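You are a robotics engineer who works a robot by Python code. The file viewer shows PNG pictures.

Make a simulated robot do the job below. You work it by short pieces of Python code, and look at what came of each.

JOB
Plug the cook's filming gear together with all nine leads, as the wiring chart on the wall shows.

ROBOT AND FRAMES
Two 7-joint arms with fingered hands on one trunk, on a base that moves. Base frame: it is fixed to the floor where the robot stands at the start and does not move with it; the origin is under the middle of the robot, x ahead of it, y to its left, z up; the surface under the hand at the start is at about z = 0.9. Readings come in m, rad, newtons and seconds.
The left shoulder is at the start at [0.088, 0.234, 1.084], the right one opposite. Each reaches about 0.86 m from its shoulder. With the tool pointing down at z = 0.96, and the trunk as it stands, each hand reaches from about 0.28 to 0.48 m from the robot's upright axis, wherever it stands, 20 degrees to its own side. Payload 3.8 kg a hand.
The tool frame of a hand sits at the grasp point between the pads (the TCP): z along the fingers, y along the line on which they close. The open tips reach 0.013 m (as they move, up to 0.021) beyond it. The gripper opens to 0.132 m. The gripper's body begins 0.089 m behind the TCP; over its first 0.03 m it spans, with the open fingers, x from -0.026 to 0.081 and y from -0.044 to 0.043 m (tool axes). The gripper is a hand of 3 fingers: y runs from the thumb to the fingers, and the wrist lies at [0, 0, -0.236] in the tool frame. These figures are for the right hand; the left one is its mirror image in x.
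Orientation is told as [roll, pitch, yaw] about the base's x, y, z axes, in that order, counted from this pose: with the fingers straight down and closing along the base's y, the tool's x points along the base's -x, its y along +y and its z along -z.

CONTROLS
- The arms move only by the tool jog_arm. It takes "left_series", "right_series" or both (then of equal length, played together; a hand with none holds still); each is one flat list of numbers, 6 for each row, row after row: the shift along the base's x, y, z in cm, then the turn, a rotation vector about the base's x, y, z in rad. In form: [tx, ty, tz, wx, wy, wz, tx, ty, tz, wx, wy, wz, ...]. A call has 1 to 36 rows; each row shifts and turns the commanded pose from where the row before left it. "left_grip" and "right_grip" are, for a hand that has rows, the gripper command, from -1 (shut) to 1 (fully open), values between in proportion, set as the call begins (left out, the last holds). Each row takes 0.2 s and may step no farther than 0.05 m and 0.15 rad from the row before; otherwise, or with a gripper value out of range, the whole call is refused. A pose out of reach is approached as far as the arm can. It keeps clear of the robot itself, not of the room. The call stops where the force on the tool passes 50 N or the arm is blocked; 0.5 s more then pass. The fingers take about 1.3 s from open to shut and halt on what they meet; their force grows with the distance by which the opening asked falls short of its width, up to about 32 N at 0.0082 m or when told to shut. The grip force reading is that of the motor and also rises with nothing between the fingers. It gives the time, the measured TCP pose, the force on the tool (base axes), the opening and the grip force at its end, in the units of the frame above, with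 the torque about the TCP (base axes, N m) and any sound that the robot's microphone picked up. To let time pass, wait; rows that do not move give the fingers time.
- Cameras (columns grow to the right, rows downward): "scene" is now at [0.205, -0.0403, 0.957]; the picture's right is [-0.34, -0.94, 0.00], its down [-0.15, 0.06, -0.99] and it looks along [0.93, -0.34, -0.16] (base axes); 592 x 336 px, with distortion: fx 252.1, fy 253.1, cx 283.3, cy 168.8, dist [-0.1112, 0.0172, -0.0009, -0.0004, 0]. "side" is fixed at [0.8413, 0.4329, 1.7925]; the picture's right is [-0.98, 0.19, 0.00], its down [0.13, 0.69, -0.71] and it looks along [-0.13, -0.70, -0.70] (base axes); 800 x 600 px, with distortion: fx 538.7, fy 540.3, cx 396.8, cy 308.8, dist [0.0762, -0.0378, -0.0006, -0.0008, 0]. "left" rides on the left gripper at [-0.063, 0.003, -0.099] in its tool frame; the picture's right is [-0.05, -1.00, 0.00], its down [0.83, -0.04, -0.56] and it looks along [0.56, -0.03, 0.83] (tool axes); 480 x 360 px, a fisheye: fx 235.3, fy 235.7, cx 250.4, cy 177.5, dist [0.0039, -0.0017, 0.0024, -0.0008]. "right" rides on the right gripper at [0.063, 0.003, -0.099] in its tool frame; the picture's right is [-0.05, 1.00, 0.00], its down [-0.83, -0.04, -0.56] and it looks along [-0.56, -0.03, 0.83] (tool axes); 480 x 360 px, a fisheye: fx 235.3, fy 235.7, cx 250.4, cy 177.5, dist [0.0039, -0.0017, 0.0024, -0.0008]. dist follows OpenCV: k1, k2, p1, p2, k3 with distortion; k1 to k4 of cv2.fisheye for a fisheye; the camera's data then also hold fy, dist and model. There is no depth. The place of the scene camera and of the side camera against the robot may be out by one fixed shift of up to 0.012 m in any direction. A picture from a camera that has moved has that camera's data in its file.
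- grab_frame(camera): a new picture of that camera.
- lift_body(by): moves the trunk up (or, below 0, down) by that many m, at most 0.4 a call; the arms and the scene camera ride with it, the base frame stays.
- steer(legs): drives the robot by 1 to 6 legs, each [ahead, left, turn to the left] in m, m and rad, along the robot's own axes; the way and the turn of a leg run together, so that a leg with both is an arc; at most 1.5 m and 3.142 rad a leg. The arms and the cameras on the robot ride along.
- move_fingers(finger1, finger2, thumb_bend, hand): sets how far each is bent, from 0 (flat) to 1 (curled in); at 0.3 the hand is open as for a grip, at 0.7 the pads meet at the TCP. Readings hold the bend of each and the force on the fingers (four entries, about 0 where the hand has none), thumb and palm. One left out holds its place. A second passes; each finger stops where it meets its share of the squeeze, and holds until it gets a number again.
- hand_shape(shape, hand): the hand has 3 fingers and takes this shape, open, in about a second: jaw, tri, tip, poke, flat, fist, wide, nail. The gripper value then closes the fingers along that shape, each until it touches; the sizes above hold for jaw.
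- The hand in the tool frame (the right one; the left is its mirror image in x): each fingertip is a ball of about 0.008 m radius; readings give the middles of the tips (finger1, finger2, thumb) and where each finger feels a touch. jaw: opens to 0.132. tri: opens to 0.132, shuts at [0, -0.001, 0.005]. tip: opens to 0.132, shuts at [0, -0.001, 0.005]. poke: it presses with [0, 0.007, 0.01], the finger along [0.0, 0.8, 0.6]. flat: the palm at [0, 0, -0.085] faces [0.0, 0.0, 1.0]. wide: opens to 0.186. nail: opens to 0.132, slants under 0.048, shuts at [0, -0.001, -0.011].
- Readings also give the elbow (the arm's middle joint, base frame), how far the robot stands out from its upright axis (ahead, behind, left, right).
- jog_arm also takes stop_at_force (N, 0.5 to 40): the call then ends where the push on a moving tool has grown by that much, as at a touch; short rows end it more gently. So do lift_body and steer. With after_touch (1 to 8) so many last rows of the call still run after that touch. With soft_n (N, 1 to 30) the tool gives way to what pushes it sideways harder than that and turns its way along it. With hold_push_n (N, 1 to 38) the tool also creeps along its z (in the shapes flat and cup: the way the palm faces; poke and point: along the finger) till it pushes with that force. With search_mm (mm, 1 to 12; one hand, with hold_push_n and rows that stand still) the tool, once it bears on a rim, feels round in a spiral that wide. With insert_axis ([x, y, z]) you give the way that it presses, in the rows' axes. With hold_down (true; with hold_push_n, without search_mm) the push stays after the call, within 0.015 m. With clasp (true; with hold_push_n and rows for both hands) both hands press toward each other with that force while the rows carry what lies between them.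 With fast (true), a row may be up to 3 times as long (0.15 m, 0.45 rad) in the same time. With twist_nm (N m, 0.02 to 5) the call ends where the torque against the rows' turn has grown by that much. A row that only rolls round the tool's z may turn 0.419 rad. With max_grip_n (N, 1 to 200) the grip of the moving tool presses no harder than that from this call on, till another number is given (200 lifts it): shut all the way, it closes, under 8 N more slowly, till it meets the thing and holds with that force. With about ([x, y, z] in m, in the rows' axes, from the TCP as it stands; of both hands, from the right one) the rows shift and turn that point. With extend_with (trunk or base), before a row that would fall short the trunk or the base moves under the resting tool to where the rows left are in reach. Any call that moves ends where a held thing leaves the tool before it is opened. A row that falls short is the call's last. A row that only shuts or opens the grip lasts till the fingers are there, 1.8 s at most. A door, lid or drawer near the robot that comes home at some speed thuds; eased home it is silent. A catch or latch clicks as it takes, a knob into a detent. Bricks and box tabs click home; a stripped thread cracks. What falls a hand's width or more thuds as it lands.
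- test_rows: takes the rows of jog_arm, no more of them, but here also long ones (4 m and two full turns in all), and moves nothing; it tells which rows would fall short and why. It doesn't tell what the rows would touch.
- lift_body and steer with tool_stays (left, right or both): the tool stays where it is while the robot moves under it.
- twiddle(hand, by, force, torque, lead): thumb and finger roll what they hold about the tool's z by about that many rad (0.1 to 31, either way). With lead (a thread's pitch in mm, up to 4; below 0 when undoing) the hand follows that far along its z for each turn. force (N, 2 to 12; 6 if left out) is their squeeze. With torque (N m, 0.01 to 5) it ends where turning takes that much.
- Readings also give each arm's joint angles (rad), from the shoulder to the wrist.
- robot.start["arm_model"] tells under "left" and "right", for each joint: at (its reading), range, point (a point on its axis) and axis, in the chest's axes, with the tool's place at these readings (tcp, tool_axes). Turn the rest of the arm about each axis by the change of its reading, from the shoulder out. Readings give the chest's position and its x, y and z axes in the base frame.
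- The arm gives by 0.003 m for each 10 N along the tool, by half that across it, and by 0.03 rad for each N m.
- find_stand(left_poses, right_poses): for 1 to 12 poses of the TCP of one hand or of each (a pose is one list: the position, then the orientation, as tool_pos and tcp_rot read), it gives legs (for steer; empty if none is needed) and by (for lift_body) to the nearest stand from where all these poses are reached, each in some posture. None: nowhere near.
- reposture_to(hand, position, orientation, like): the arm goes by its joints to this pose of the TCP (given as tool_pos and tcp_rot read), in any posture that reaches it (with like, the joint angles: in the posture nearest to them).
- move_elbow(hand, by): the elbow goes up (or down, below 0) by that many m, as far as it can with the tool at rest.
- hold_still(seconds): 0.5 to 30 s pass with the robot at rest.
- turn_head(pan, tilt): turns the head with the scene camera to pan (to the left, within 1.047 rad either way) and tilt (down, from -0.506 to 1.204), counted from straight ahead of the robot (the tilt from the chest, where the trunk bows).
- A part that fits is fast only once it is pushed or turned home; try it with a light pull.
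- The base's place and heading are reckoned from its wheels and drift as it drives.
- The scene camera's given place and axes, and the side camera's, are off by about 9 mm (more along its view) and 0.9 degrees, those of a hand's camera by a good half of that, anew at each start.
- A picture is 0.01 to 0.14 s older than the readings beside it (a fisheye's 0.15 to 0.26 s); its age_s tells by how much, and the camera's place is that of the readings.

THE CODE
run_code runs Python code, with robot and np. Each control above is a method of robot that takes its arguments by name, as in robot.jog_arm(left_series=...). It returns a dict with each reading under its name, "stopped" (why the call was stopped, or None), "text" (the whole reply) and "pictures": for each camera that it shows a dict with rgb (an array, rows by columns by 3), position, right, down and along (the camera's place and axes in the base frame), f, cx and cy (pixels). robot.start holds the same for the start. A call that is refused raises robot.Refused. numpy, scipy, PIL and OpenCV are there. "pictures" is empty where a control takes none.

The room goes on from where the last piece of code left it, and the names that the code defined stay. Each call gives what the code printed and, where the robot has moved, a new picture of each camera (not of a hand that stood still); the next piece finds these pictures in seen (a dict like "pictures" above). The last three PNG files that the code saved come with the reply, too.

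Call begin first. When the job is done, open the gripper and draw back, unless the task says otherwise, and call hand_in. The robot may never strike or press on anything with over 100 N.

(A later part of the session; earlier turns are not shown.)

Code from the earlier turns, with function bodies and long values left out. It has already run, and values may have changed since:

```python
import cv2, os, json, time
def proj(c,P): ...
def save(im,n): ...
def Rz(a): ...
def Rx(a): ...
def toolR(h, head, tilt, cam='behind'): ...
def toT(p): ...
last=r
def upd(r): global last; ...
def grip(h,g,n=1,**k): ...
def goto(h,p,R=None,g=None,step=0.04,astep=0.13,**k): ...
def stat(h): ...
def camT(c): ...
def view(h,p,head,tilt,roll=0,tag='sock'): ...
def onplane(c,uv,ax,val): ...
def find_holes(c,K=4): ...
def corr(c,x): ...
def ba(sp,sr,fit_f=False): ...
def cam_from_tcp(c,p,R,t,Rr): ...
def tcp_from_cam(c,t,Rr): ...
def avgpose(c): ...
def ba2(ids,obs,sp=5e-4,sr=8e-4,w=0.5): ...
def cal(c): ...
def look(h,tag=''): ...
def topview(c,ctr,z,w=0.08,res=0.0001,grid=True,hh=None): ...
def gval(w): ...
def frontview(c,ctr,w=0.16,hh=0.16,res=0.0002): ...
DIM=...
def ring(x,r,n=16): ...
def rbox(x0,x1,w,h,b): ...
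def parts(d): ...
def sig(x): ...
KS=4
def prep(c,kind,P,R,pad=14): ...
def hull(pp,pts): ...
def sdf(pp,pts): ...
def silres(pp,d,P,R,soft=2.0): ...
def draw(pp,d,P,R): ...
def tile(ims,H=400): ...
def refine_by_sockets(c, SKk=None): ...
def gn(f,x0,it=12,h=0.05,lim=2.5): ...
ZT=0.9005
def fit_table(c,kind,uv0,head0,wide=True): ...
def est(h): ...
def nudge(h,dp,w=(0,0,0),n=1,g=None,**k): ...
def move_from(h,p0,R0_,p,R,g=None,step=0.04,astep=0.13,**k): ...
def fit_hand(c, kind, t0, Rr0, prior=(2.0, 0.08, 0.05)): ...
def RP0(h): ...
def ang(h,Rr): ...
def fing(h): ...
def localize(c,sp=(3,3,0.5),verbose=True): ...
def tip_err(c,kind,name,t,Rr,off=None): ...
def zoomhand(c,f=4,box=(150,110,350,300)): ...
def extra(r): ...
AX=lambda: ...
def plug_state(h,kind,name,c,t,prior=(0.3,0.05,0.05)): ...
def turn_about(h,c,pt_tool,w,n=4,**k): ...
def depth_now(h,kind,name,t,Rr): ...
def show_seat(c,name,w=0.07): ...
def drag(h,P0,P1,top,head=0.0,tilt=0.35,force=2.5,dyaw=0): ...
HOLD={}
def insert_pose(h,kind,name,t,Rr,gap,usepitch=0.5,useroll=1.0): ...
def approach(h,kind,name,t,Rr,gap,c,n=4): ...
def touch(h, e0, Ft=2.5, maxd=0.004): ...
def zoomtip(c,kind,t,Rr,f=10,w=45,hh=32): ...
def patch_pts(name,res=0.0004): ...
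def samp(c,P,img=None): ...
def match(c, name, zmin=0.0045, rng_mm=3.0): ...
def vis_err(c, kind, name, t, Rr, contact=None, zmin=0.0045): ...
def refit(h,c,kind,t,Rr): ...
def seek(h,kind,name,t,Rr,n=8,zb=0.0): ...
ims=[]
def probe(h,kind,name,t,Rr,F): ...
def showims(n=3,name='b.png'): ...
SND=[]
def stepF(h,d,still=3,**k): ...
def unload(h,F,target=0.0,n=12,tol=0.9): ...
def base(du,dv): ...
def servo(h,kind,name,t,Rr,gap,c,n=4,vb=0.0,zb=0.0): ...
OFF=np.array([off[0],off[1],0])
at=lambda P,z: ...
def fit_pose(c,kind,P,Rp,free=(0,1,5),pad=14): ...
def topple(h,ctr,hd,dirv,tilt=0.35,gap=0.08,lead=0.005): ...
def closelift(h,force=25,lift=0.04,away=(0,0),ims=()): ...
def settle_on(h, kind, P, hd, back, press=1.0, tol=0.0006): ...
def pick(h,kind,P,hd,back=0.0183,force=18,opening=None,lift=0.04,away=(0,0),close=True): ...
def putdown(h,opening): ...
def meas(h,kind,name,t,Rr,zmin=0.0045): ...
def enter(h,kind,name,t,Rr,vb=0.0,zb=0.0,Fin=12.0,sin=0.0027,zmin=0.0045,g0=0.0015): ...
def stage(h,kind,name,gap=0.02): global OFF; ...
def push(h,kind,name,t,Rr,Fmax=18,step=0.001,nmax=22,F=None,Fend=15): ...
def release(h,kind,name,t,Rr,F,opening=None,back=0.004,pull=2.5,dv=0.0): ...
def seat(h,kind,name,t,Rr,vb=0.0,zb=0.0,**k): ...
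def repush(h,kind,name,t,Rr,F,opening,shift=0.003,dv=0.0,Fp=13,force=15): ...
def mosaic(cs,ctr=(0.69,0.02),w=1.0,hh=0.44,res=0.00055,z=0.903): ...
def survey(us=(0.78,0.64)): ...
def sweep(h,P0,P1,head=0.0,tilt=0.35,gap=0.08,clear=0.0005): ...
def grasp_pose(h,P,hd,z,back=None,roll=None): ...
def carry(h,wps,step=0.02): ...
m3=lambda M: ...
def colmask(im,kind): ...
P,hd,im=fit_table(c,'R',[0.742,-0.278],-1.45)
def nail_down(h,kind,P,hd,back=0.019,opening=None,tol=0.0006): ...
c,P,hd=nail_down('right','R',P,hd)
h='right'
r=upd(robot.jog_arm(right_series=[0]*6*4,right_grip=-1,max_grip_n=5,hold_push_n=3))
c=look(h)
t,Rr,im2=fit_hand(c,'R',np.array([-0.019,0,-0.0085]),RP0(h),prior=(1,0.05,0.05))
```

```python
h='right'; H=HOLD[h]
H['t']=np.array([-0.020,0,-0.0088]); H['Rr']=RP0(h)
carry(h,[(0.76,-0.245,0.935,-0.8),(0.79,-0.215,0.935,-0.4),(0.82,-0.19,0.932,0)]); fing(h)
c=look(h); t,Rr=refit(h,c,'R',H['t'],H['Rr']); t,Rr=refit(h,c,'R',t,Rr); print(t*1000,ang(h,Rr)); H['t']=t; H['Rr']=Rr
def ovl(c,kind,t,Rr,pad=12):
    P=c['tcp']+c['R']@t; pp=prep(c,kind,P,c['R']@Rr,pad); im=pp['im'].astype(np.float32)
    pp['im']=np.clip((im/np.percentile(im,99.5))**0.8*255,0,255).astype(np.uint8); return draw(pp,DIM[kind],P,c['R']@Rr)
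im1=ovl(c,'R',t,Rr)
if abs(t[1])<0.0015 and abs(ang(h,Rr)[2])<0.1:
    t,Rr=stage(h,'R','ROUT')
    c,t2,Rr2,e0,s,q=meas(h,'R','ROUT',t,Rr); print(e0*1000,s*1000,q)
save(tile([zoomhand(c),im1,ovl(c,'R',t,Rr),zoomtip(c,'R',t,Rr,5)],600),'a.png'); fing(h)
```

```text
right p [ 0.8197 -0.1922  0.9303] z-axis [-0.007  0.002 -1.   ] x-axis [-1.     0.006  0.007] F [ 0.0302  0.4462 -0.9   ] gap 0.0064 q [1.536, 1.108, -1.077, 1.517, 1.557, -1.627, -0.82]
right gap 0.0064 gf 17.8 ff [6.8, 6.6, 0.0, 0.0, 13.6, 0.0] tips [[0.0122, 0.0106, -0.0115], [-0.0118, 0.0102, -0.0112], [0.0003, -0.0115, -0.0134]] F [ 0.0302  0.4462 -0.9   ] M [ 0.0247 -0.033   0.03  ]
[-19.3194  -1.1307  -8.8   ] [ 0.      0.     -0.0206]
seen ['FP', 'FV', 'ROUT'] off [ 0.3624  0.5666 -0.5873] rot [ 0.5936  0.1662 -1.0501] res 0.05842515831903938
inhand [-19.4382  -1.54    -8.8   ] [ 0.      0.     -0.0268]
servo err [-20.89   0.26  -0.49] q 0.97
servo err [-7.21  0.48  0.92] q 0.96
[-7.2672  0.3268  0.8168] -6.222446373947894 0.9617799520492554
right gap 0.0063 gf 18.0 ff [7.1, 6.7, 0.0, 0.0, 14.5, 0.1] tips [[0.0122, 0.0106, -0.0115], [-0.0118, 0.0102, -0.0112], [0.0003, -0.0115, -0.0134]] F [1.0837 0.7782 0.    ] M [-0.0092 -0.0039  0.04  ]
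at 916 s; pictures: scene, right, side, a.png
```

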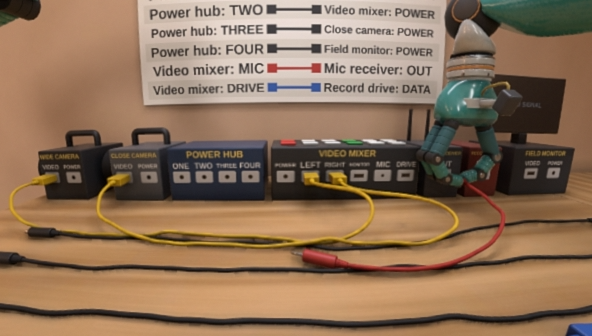

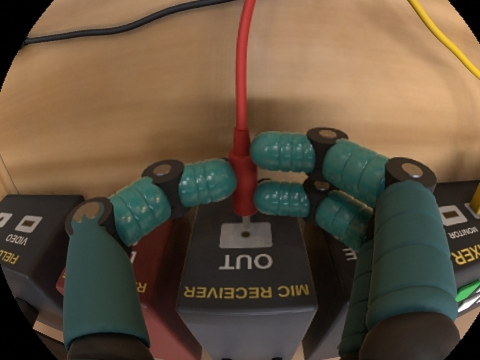

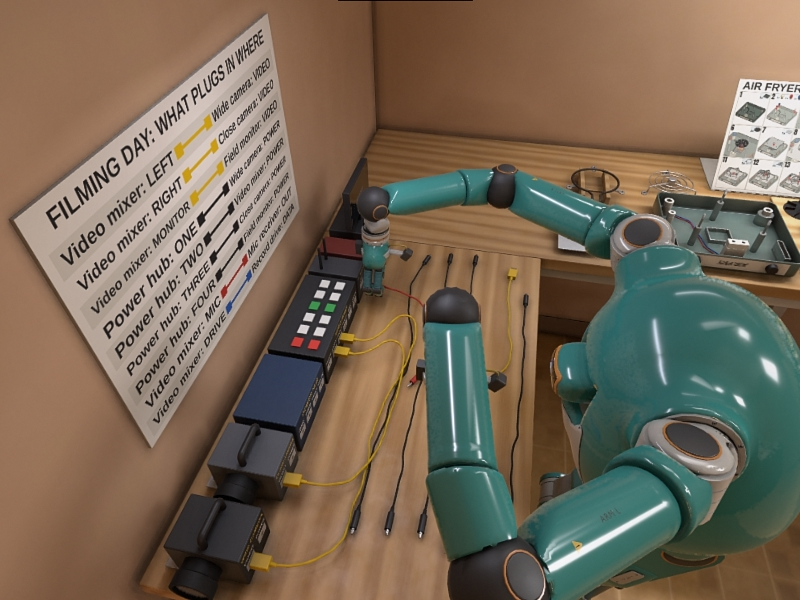

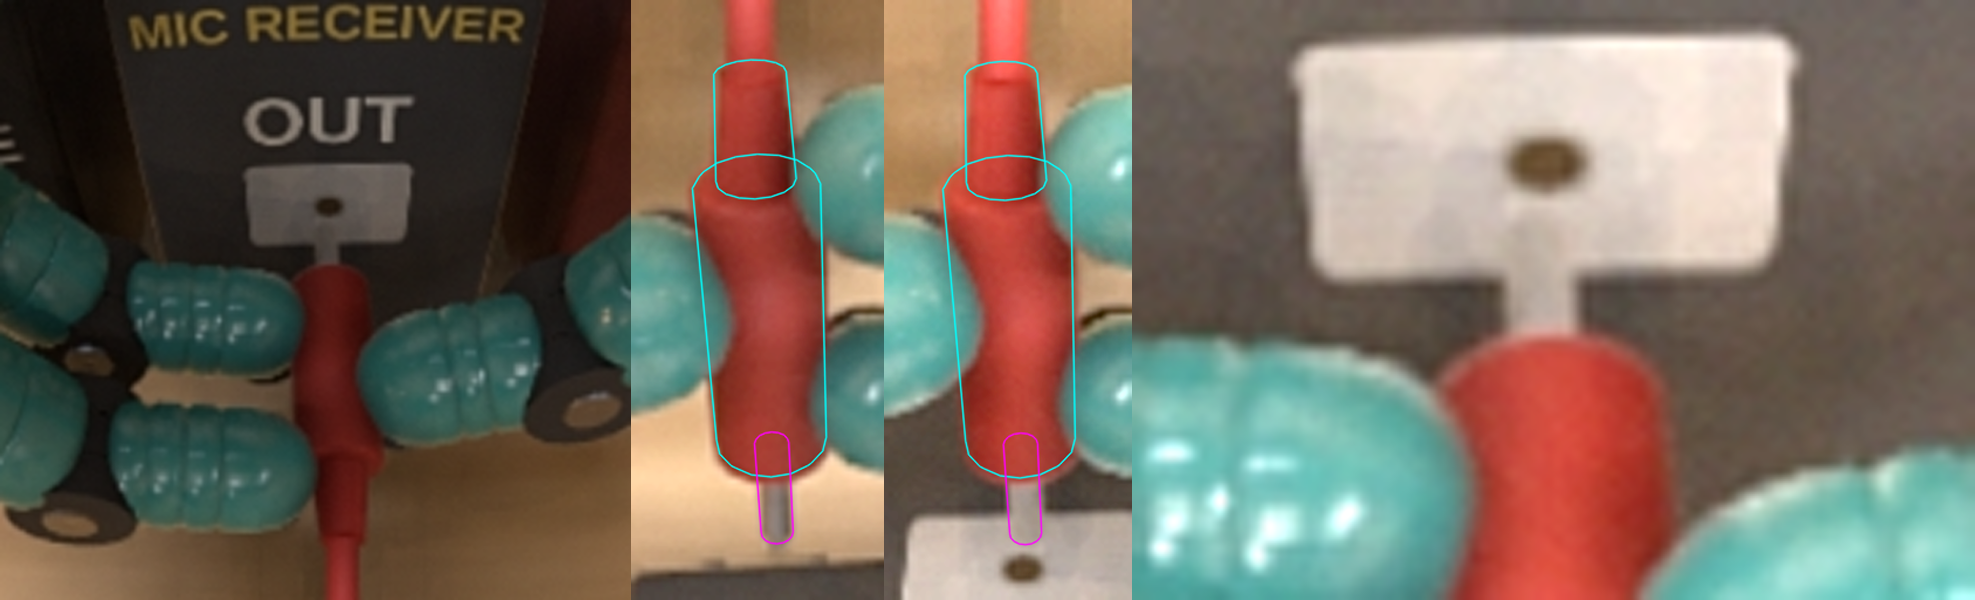

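```python
def prep(c,kind,P,R,pad=14):
    d=DIM[kind]; uv=proj(c,np.vstack(parts(d))@R.T+P)
    x0,y0=np.maximum(np.floor(uv.min(0)-pad),0).astype(int); x1,y1=np.minimum(np.ceil(uv.max(0)+pad),[c['rgb'].shape[1],c['rgb'].shape[0]]).astype(int)
    im=cv2.resize(c['rgb'][y0:y1,x0:x1],None,fx=KS,fy=KS,interpolation=cv2.INTER_CUBIC)
    M,teal=colmask(im,kind); Wt=1-cv2.dilate(teal,np.ones((7,7)))
    if kind!='Y':
        q=np.array([[-d['L']-0.007,0.015,0],[-d['L']-0.007,-0.015,0],[-d['L']-0.04,-0.025,0],[-d['L']-0.04,0.025,0]])@R.T+P
        q=((proj(c,q)-[x0,y0]+0.5)*KS-0.5).astype(np.int32); Wt=np.ascontiguousarray(Wt); cv2.fillConvexPoly(Wt,q,0.0)
    return dict(c=c,im=im,M=M,W=Wt,o=np.array([x0,y0]))
DIM['R']['tl']=0.0138
for tz in (-0.007,-0.0088,-0.0105):
    t=H['t'].copy(); t[2]=tz; Rr=H['Rr']
    for i in range(3): t,Rr=refit(h,c,'R',t,Rr)
    print(t*1000,ang(h,Rr))
    if tz==-0.0088: tb,Rb=t,Rr
t,Rr=tb,Rb; im1=ovl(c,'R',t,Rr)
tf,Rf,_=fit_hand(c,'R',t,Rr,prior=(3,0.2,0.05)); print('free',tf*1000,ang(h,Rf))
pp=prep(c,'R',c['tcp']+c['R']@t,c['R']@Rr,12)
save(tile([im1,ovl(c,'R',tf,Rf),m3(pp['M']*pp['W'])],900),'a.png')
```

```text
[-21.823   -1.8314  -7.    ] [ 0.      0.     -0.0271]
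[-20.1625  -1.671   -8.8   ] [ 0.      0.     -0.0277]
[-18.6847  -1.5237 -10.5   ] [ 0.      0.     -0.0283]
free [-18.542   -1.4809 -10.9316] [-0.     -0.0366 -0.0267]
at 916 s; pictures: a.png
```

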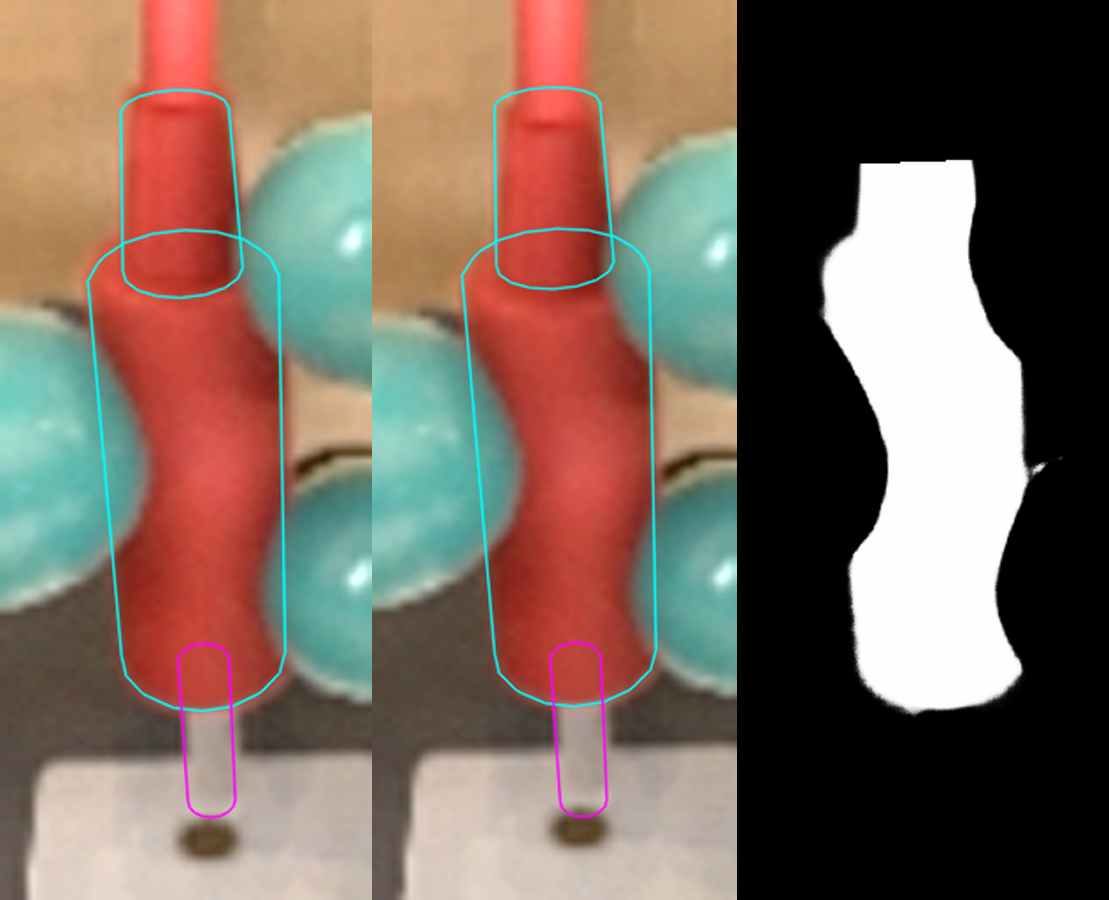

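```python
t=np.array([-0.0186,-0.0015,-0.0107]); t,Rr=refit(h,c,'R',t,Rb); H['t']=t; H['Rr']=Rr
ims.clear(); SND.clear(); ok,F=enter(h,'R','ROUT',t,Rr,vb=0.0,zb=0.0,Fin=7.0,sin=0.004); print(ok); ims[:]=ims[-8:]; showims(4)
```

```text
free F [ 0.5 -0.  -0.2] e [-7.4  0.4  2.8] s -3.8 q 0.96 slip [ 0. -0.] yaw -0.03
free F [ 0.3  0.1 -0.6] e [-1.  -0.6 -0.2] s -1.3 q 0.96 slip [-0.1 -0. ] yaw -0.03
free F [-0.3 -0.1 -0.1] e [-1.4  0.4  0. ] s -1.3 q 0.96 slip [-0.1 -0. ] yaw -0.03
free F [-0.3  0.  -0.2] e [-0.4  0.3  0.1] s -0.3 q 0.95 slip [-0.1 -0.1] yaw -0.03
cont F [-1.2 -0.7  0.2] e [-0.1 -0.1  0.5] s 0.5 q 0.95 slip [-0.2 -0.3] yaw -0.04
cont F [-0.3 -0.1  0.2] e [ 1.  -0.4  1.1] s 2.3 q 0.95 slip [ 0.3 -0.5] yaw -0.04
cont F [-1.4  0.  -0.1] e [ 0.8 -0.5  1.7] s 2.8 q 0.96 slip [ 0.3 -0.7] yaw -0.05
cont F [-3.2  0.2 -0.1] e [ 1.8 -0.3  1.8] s 3.9 q 0.95 slip [ 0.6 -0. ] yaw -0.02
cont F [-3.3  0.5 -0.4] e [ 1.9 -0.3  1.9] s 4.1 q 0.95 slip [ 0.7 -0.1] yaw -0.02
True
at 927 s; pictures: scene, right, side, b.png
```

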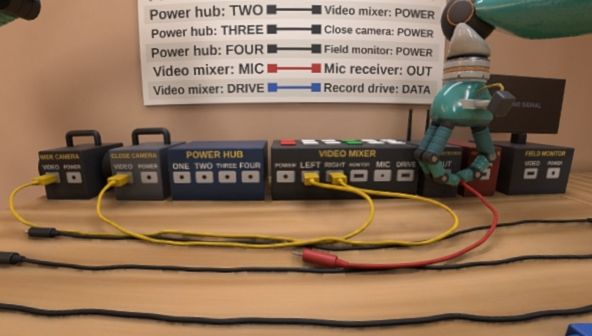

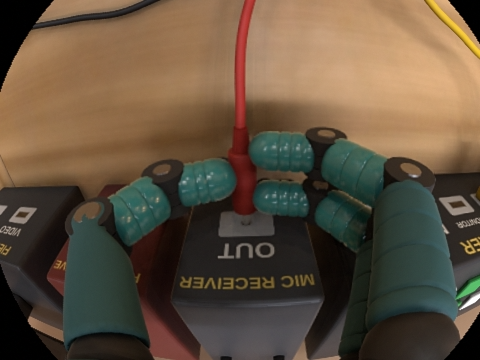

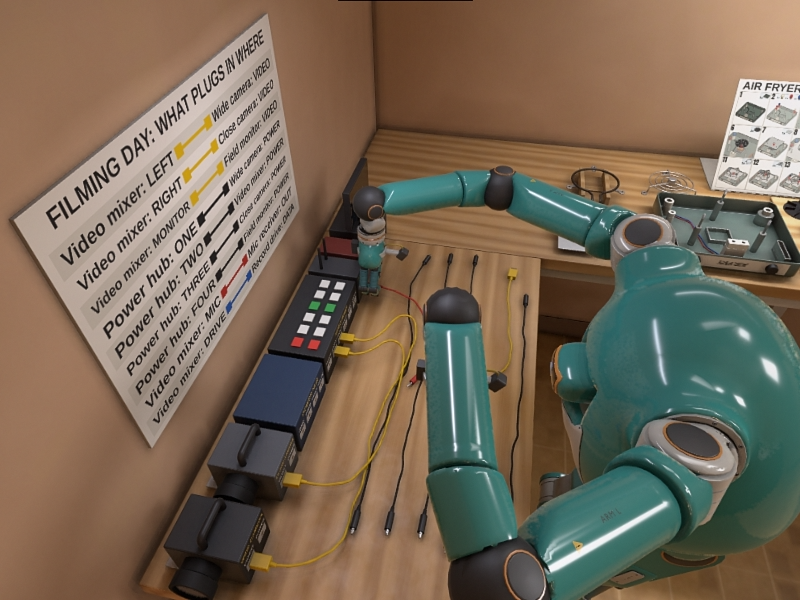

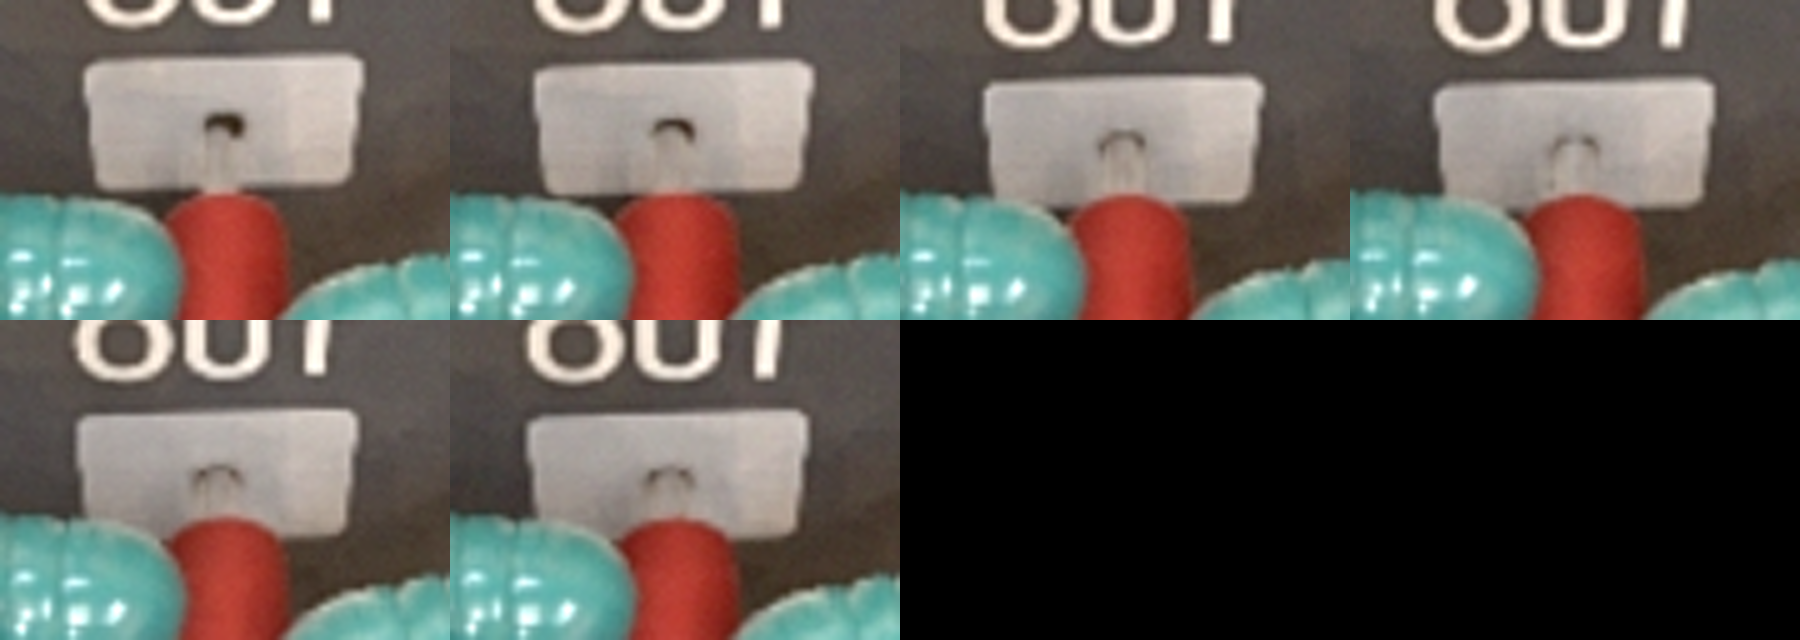

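```python
F=push(h,'R','ROUT',t,Rr,F=F,Fmax=16,Fend=10,nmax=20)
c,t2,Rr2,e0,s,q=meas(h,'R','ROUT',t,Rr,0.0085); print('after push e',e0*1000,'s',s*1000,q,(t2-t)*1000); save(tile([zoomhand(c),ovl(c,'R',t2,Rr2)],700),'a.png'); fing(h)
```

```text
tip [6.  0.  1.7] F [-3.  -0.   0.1] M [-0.02  0.   -0.01] ff [7.1, 7.3] 14.3
tip [6.8 0.4 1.1] F [-3.5 -0.3  0.2] M [ 0.02 -0.06 -0.01] ff [7.4, 6.8] 14.7
tip [7.6 0.6 2. ] F [-4.5  0.4  0.3] M [ 0.01 -0.09  0.01] ff [7.3, 7.8] 14.6
tip [8.  0.4 2.3] F [-5.3  0.7  0.2] M [-0.03 -0.06  0.  ] ff [7.4, 7.6] 14.2
tip [8.7 1.  1. ] F [-7.8  0.5  1. ] M [-0.02 -0.11  0.03] ff [7.7, 7.8] 14.8
tip [8.7 1.  1.1] F [-7.2  0.5  1.4] M [-0.02 -0.08 -0.02] ff [7.8, 7.8] 14.8
tip [8.9 1.  0.9] F [-8.6  0.4  2. ] M [ 0.01 -0.09  0.  ] ff [7.9, 7.9] 15.1
tip [9.6 0.  1.8] F [-10.4  -0.    2.2] M [-0.01 -0.14 -0.03] ff [8.3, 7.7] 15.5
tip [11.4  1.1  2.2] F [-11.9   0.3   1.1] M [-0.01 -0.13 -0.02] ff [8.1, 7.2] 15.0
    ['heard: snap']
tip [13.6 -0.8  1.7] F [-9.   0.4  0.3] M [ 0.02 -0.1  -0.03] ff [7.9, 7.3] 14.4
tip [14.1 -0.7  1.9] F [-10.2   0.2   0.2] M [-0.04 -0.13  0.04] ff [8.2, 8.1] 14.3
after push e [11.6674  0.335   2.284 ] s 13.962667730068663 0.9394477009773254 [1.6489 0.1775 0.    ]
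right gap 0.0053 gf 18.1 ff [8.1, 8.1, 0.1, 0.1, 14.3, 0.0] tips [[0.0112, 0.0098, -0.0106], [-0.0121, 0.0101, -0.0112], [0.0004, -0.0134, -0.0127]] F [-10.2624   0.6953  -0.4   ] M [-0.0198 -0.16    0.06  ]
at 936 s; pictures: scene, right, side, a.png
```

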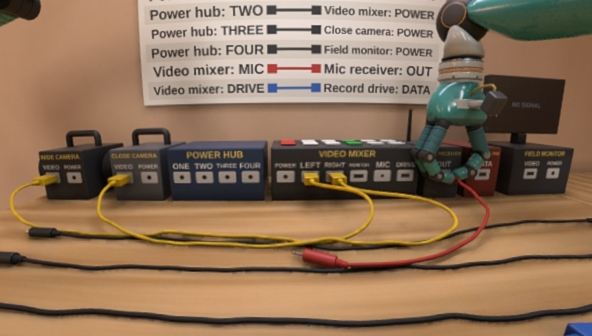

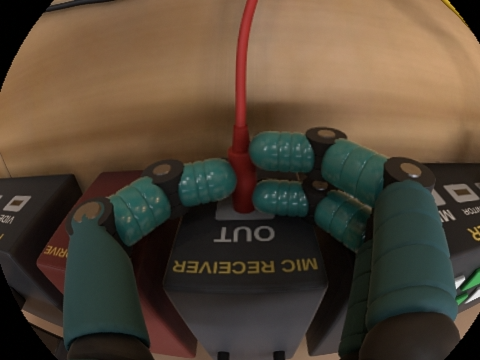

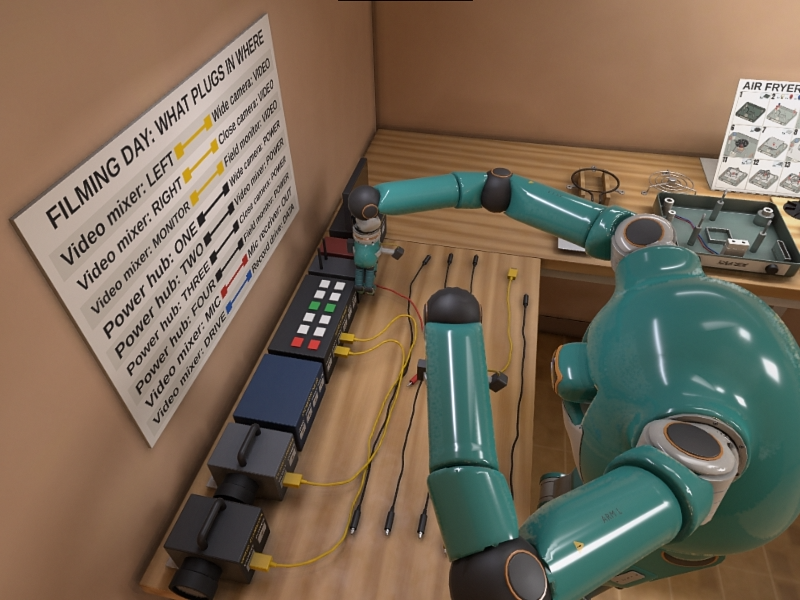

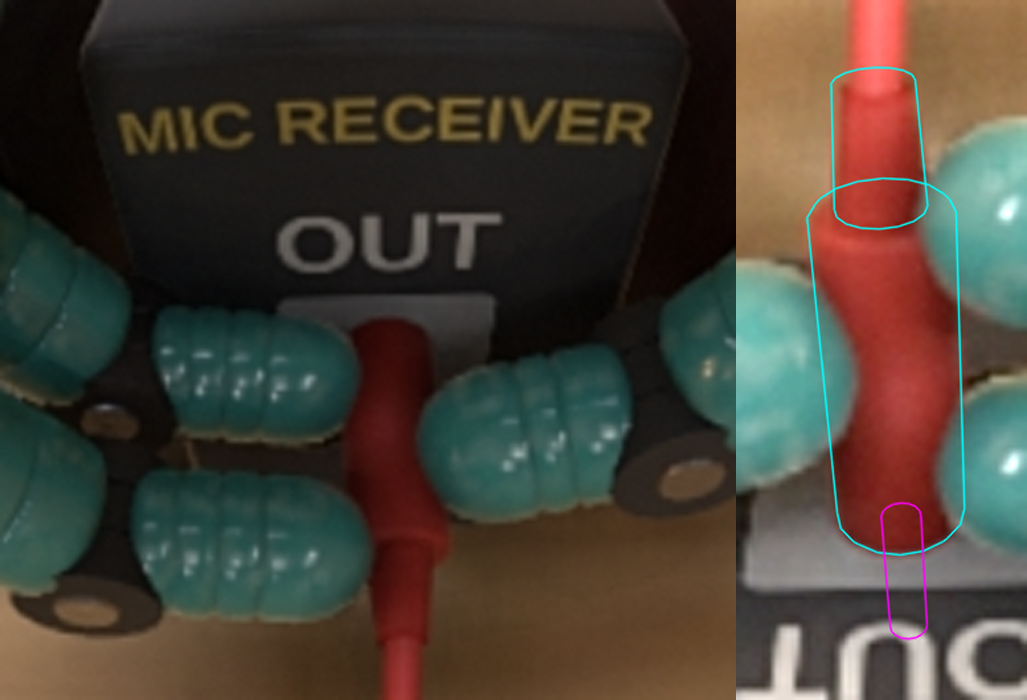

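```python
im=release(h,'R','ROUT',t2,Rr2,F,opening=0.021)
goto(h,[0.72,-0.06,1.02],toolR(h,0,0)); grip(h,gval(0.045)); c=look(h)
save(tile([im,topview(c,[0.73,-0.04],ZT+0.005,w=0.24,res=0.0003)],800),'a.png')
```

```text
unloaded F [ 2.4  0.4 -0.1]
pulled: s 14.0
unloaded F [ 0.8 -0.3 -0.3]
right gap 0.0204 gf 0.0 ff [0.0, 0.1, 0.0, 0.0, 0.1, 0.0] tips [[0.0122, 0.017, -0.0107], [-0.0119, 0.018, -0.0115], [-0.0004, -0.0198, -0.0125]] F [ 0.2851 -0.4227  0.2   ] M [-0.0369 -0.0154  0.    ]
released: e [11.1 -0.   2.8] s 14.0 q 0.95
at 950 s; pictures: scene, right, side, a.png
```

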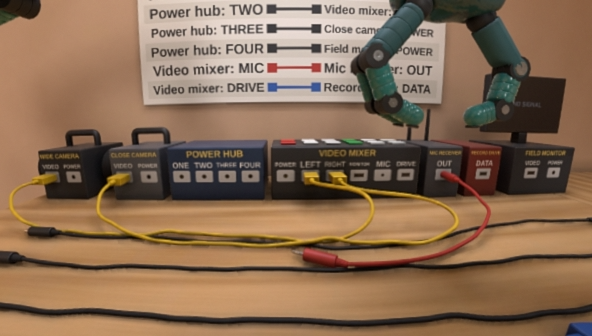

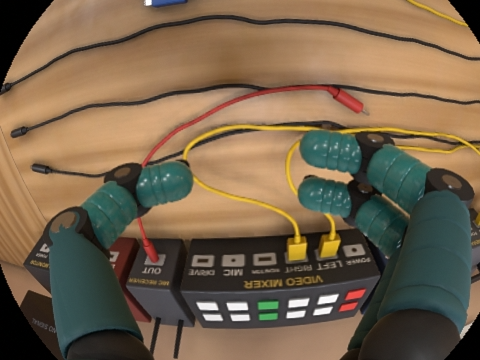

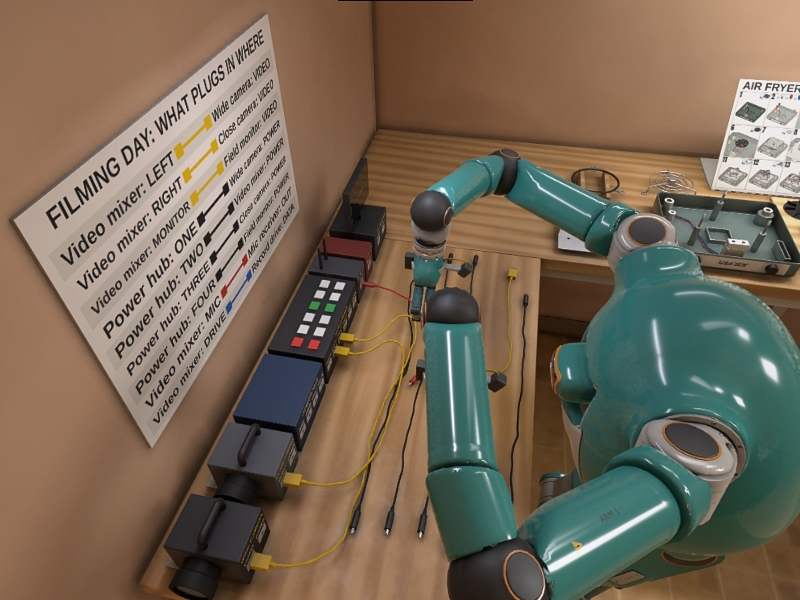

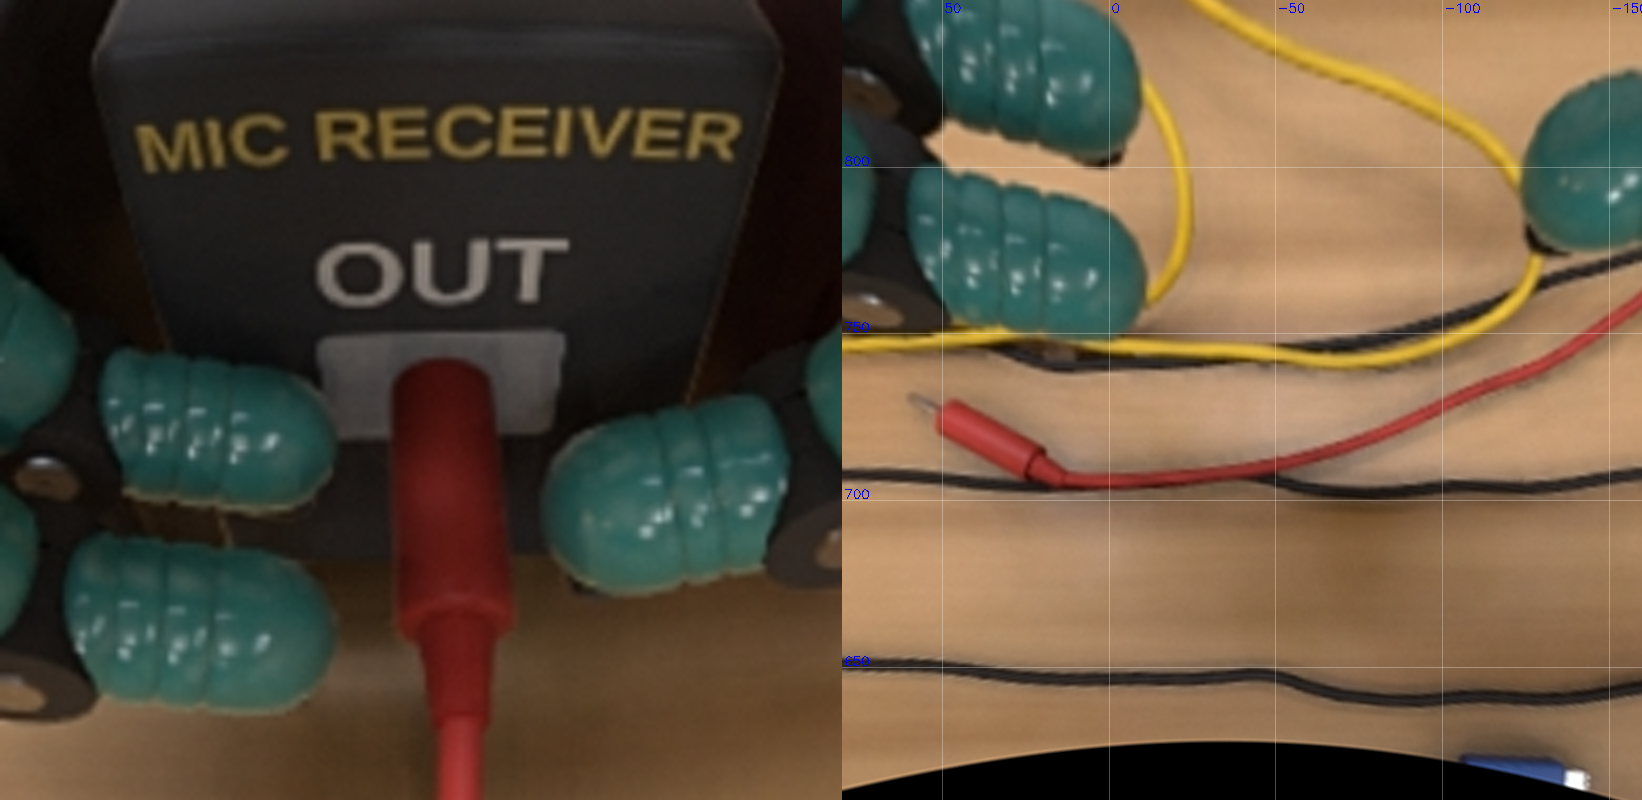

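```python
goto('right',[0.70,-0.25,1.03])
upd(robot.hand_shape(shape='jaw',hand='left'))
goto('left',[0.70,0.14,1.02],toolR('left',0,0.2))
sweep('left',[0.724,0.088],[0.672,0.080])
sweep('left',[0.7245,-0.004],[0.766,0.010])
goto('left',[0.72,0.06,1.0],toolR('left',0,0),g=1.0); c=look('left')
save(topview(c,[0.72,0.03],ZT+0.004,w=0.24,res=0.0003),'a.png')
P,hd,im=fit_table(c,'R',[0.726,0.05],1.08); print(P,hd); save(im,'b.png')
```

```text
STOPPED: stopped in row 4 (left hand): the force on the tool changed by as much as was asked; the commanded pose now lies on the row's line, as far along as the tool got
ball [0.7246 0.0867 0.911 ]
left gap 0.0796 gf 0.1 ff [0.0, 0.0, 0.1, 0.0, 0.1, 0.0] tips [[-0.012, 0.0471, 0.0054], [0.0124, 0.0479, 0.0052], [0.0001, -0.0479, 0.0053]] F [-0.0386  0.0923  0.4   ] M [ 0.0077 -0.0185  0.02  ]
STOPPED: stopped in row 6 (left hand): the force on the tool changed by as much as was asked; the commanded pose now lies on the row's line, as far along as the tool got
ball [ 0.7231 -0.0044  0.9103]
left gap 0.0806 gf 0.1 ff [0.1, 0.1, 0.1, 0.1, 0.1, 0.0] tips [[-0.012, 0.0474, 0.0054], [0.0124, 0.0479, 0.0052], [0.0003, -0.0477, 0.0049]] F [ 0.5082 -0.4378 -1.2   ] M [-0.0122 -0.0485 -0.01  ]
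[0.7111 0.0405 0.9061] 0.8361549604927896
at 977 s; pictures: scene, right, left, side, a.png, b.png
```

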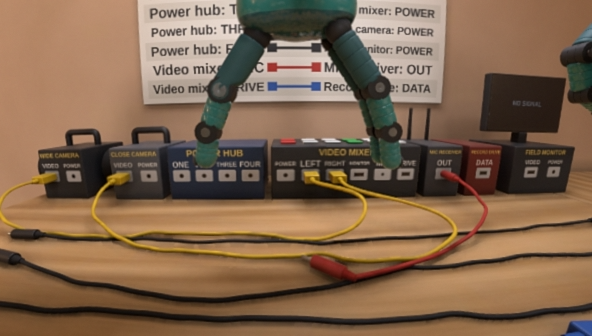

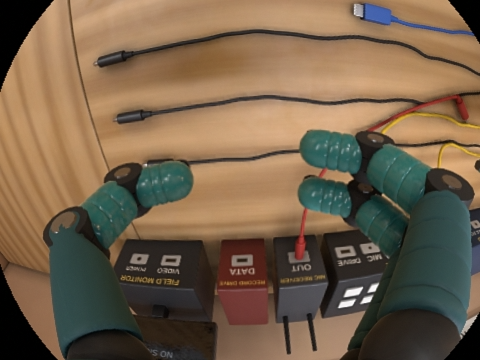

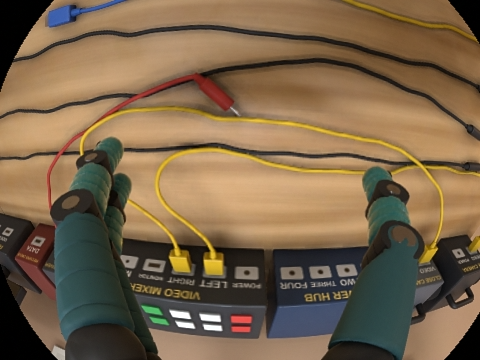

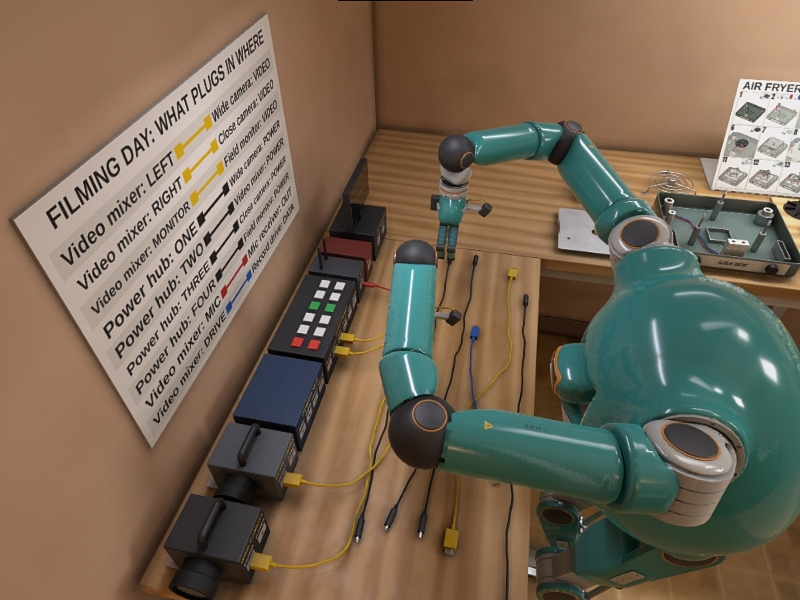

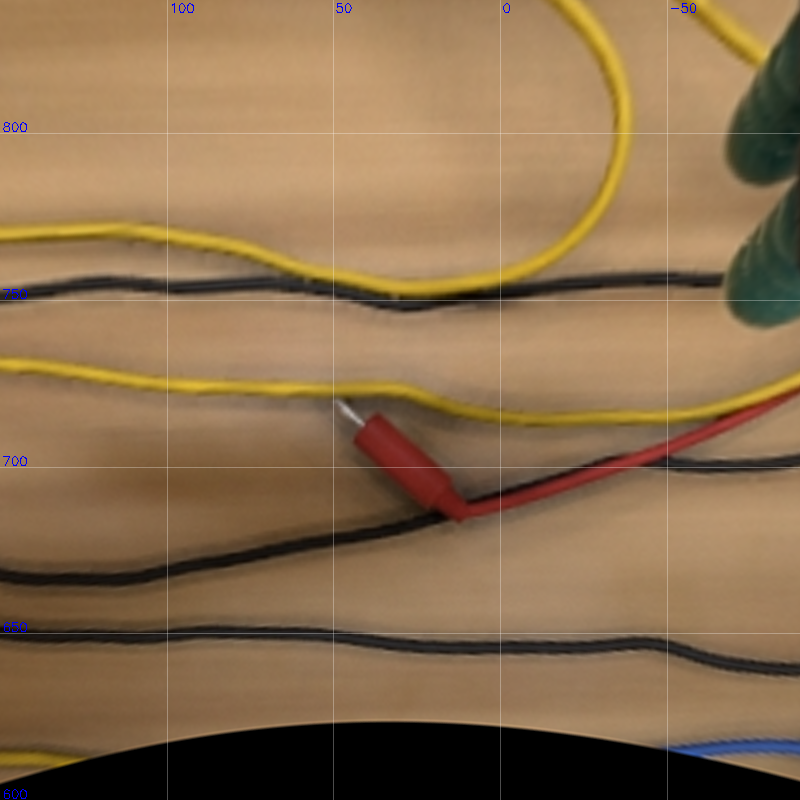

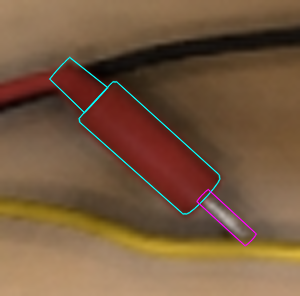

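```python
def sweep(h,pts,head=0.0,tilt=0.5,gap=0.08,clear=0.0003,roll=0.17):
    sx=1 if h=='right' else -1; R=Rz(head)@Rx(-sx*roll)@toolR(h,0,tilt)
    ball=np.array([sx*0.012,gap/2+0.008,0.005]); P0=pts[0]
    def at(P,z,R=R): return np.array([P[0],P[1],z+0.008])-R@ball
    goto(h,at(P0,ZT+0.07),R,g=gval(gap)); goto(h,at(P0,ZT+0.02),R,step=0.02); c=look(h)
    move_from(h,c['tcp'],c['R'],at(P0,ZT+0.003),R,step=0.004,stop_at_force=3)
    nudge(h,[0,0,-0.008],n=6,stop_at_force=2.5); nudge(h,[0,0,clear])
    c=look(h); print('ball',c['tcp']+c['R']@ball)
    for a,b in zip(pts[:-1],pts[1:]):
        d=np.r_[np.array(b[:2])-np.array(a[:2]),0]; n=int(np.ceil(np.linalg.norm(d)/0.005))
        r=nudge(h,d,n=n,stop_at_force=6)
    nudge(h,-d/np.linalg.norm(d)*0.003); nudge(h,[0,0,0.05],n=3)
    return c
sweep('left',[[0.698,0.072],[0.742,0.068],[0.762,0.02]])
goto('left',[0.72,0.06,1.0],toolR('left',0,0),g=1.0); c=look('left')
save(topview(c,[0.72,0.03],ZT+0.004,w=0.24,res=0.0003),'a.png')
P,hd,im=fit_table(c,'R',P,hd); print(P,hd)
```

```text
STOPPED: stopped in row 4 (left hand): the force on the tool changed by as much as was asked; the commanded pose now lies on the row's line, as far along as the tool got
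ball [0.6958 0.0714 0.912 ]
[0.7121 0.0408 0.9061] 0.8384724679218073
at 992 s; pictures: scene, side, a.png
```

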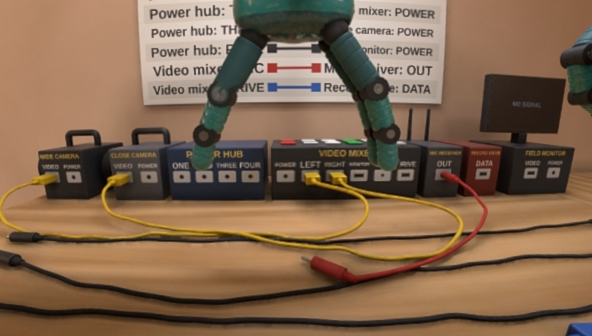

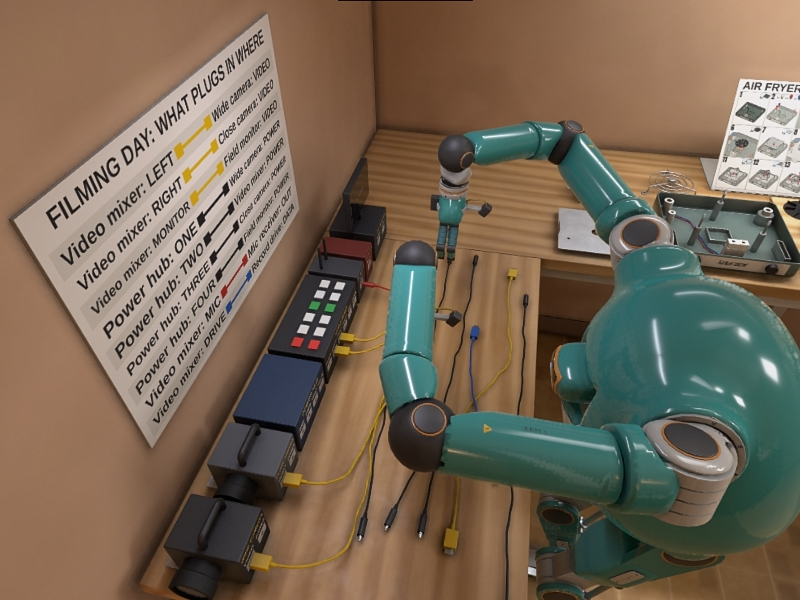

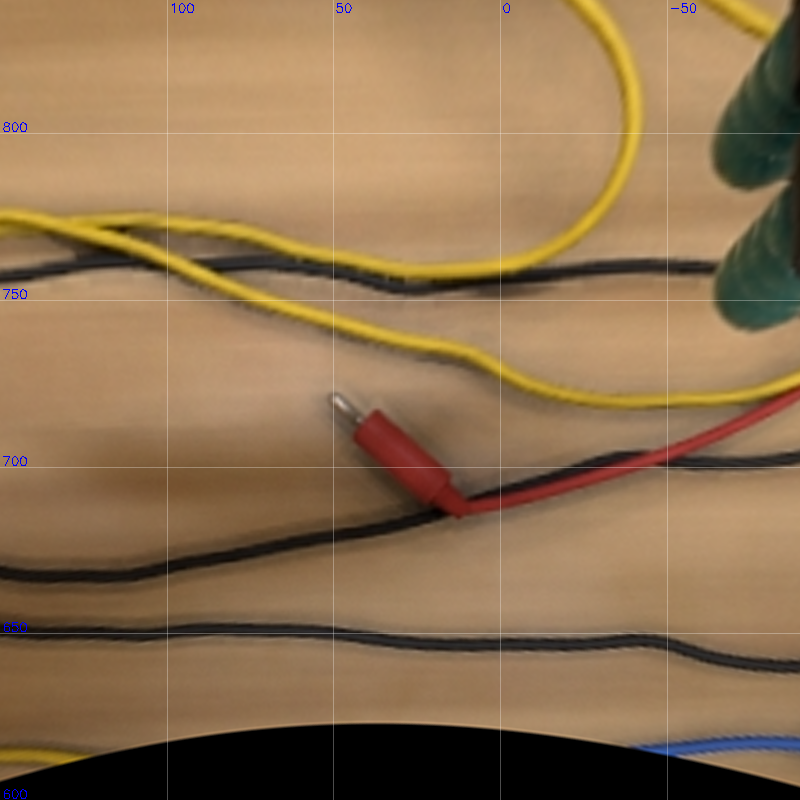

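```python
goto('right',[0.66,-0.20,1.06]); goto('left',[0.68,0.16,1.05])
base(0,-0.14)
h='left'; upd(robot.hand_shape(shape='nail',hand=h)); grip(h,gval(0.03))
goto(h,[0.76,0.03,1.0],toolR(h,0,0)); c=look(h); off=localize(c); print(off, OFF)
P,hd,im=fit_table(c,'R',P,hd); print(P,hd); save(im,'a.png')
```

```text
base None [ 0.2731 -0.0723  0.    ] -0.399
seen ['MM', 'H4', 'MP'] off [-1.3968  0.5187 -0.0845] rot [ 0.2221  0.0947 -0.7208] res 0.046982319532475
[-0.0014  0.0005 -0.0001] [0.0004 0.0006 0.    ]
[0.713  0.0415 0.9061] 0.835243049683622
at 1001 s; pictures: scene, right, left, side, a.png
```

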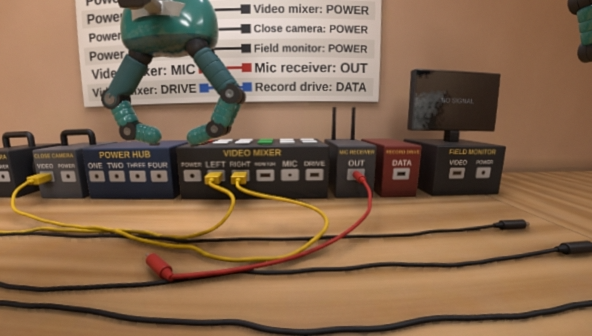

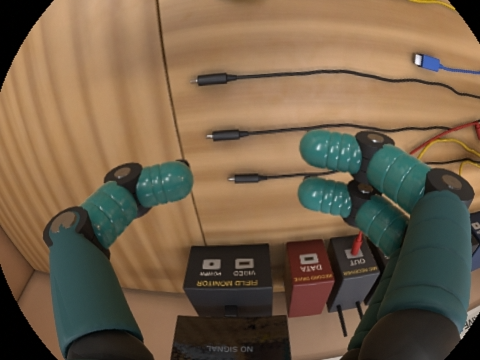

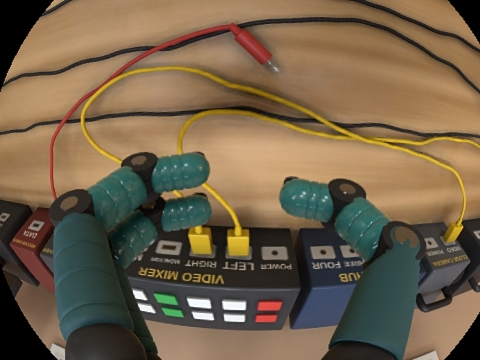

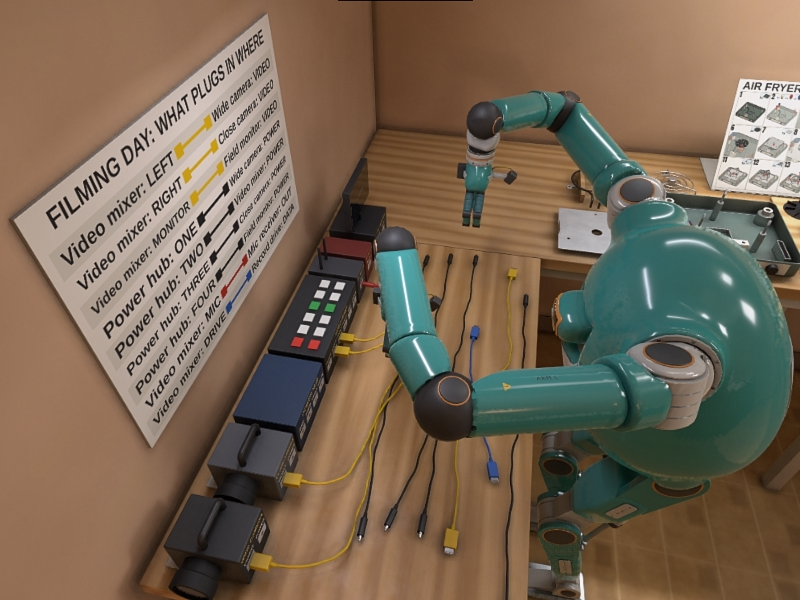

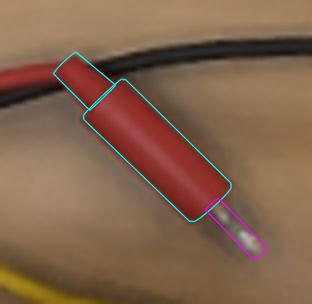

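```python
OFF=np.array([-0.001,0.0005,0]); ROLL=-0.03
c,P,hd=nail_down('left','R',P,hd,opening=0.017); ROLL=0
```

```text
err [-1.4  1. ] z 0.9057 Fz 0.2
err [0.7 0.1] z 0.9058 Fz 0.7
err [0.6 0. ] z 0.9057 Fz 0.3
STOPPED: stopped in row 10 (left hand): the force on the tool changed by as much as was asked; the commanded pose now lies on the row's line, as far along as the tool got
z 0.8991 t0 [19.6777 -0.6324 -7.    ] Fz -0.1
left gap 0.0176 gf 0.1 ff [0.0, 0.0, 0.1, 0.0, 0.0, 0.1] tips [[-0.0117, 0.0171, -0.0108], [0.0121, 0.0174, -0.0098], [-0.0007, -0.0176, -0.0122]] F [-0.1845 -0.0771 -0.1   ] M [0.0369 0.0154 0.04  ]
at 1011 s; pictures: scene, left, side, a.png
```

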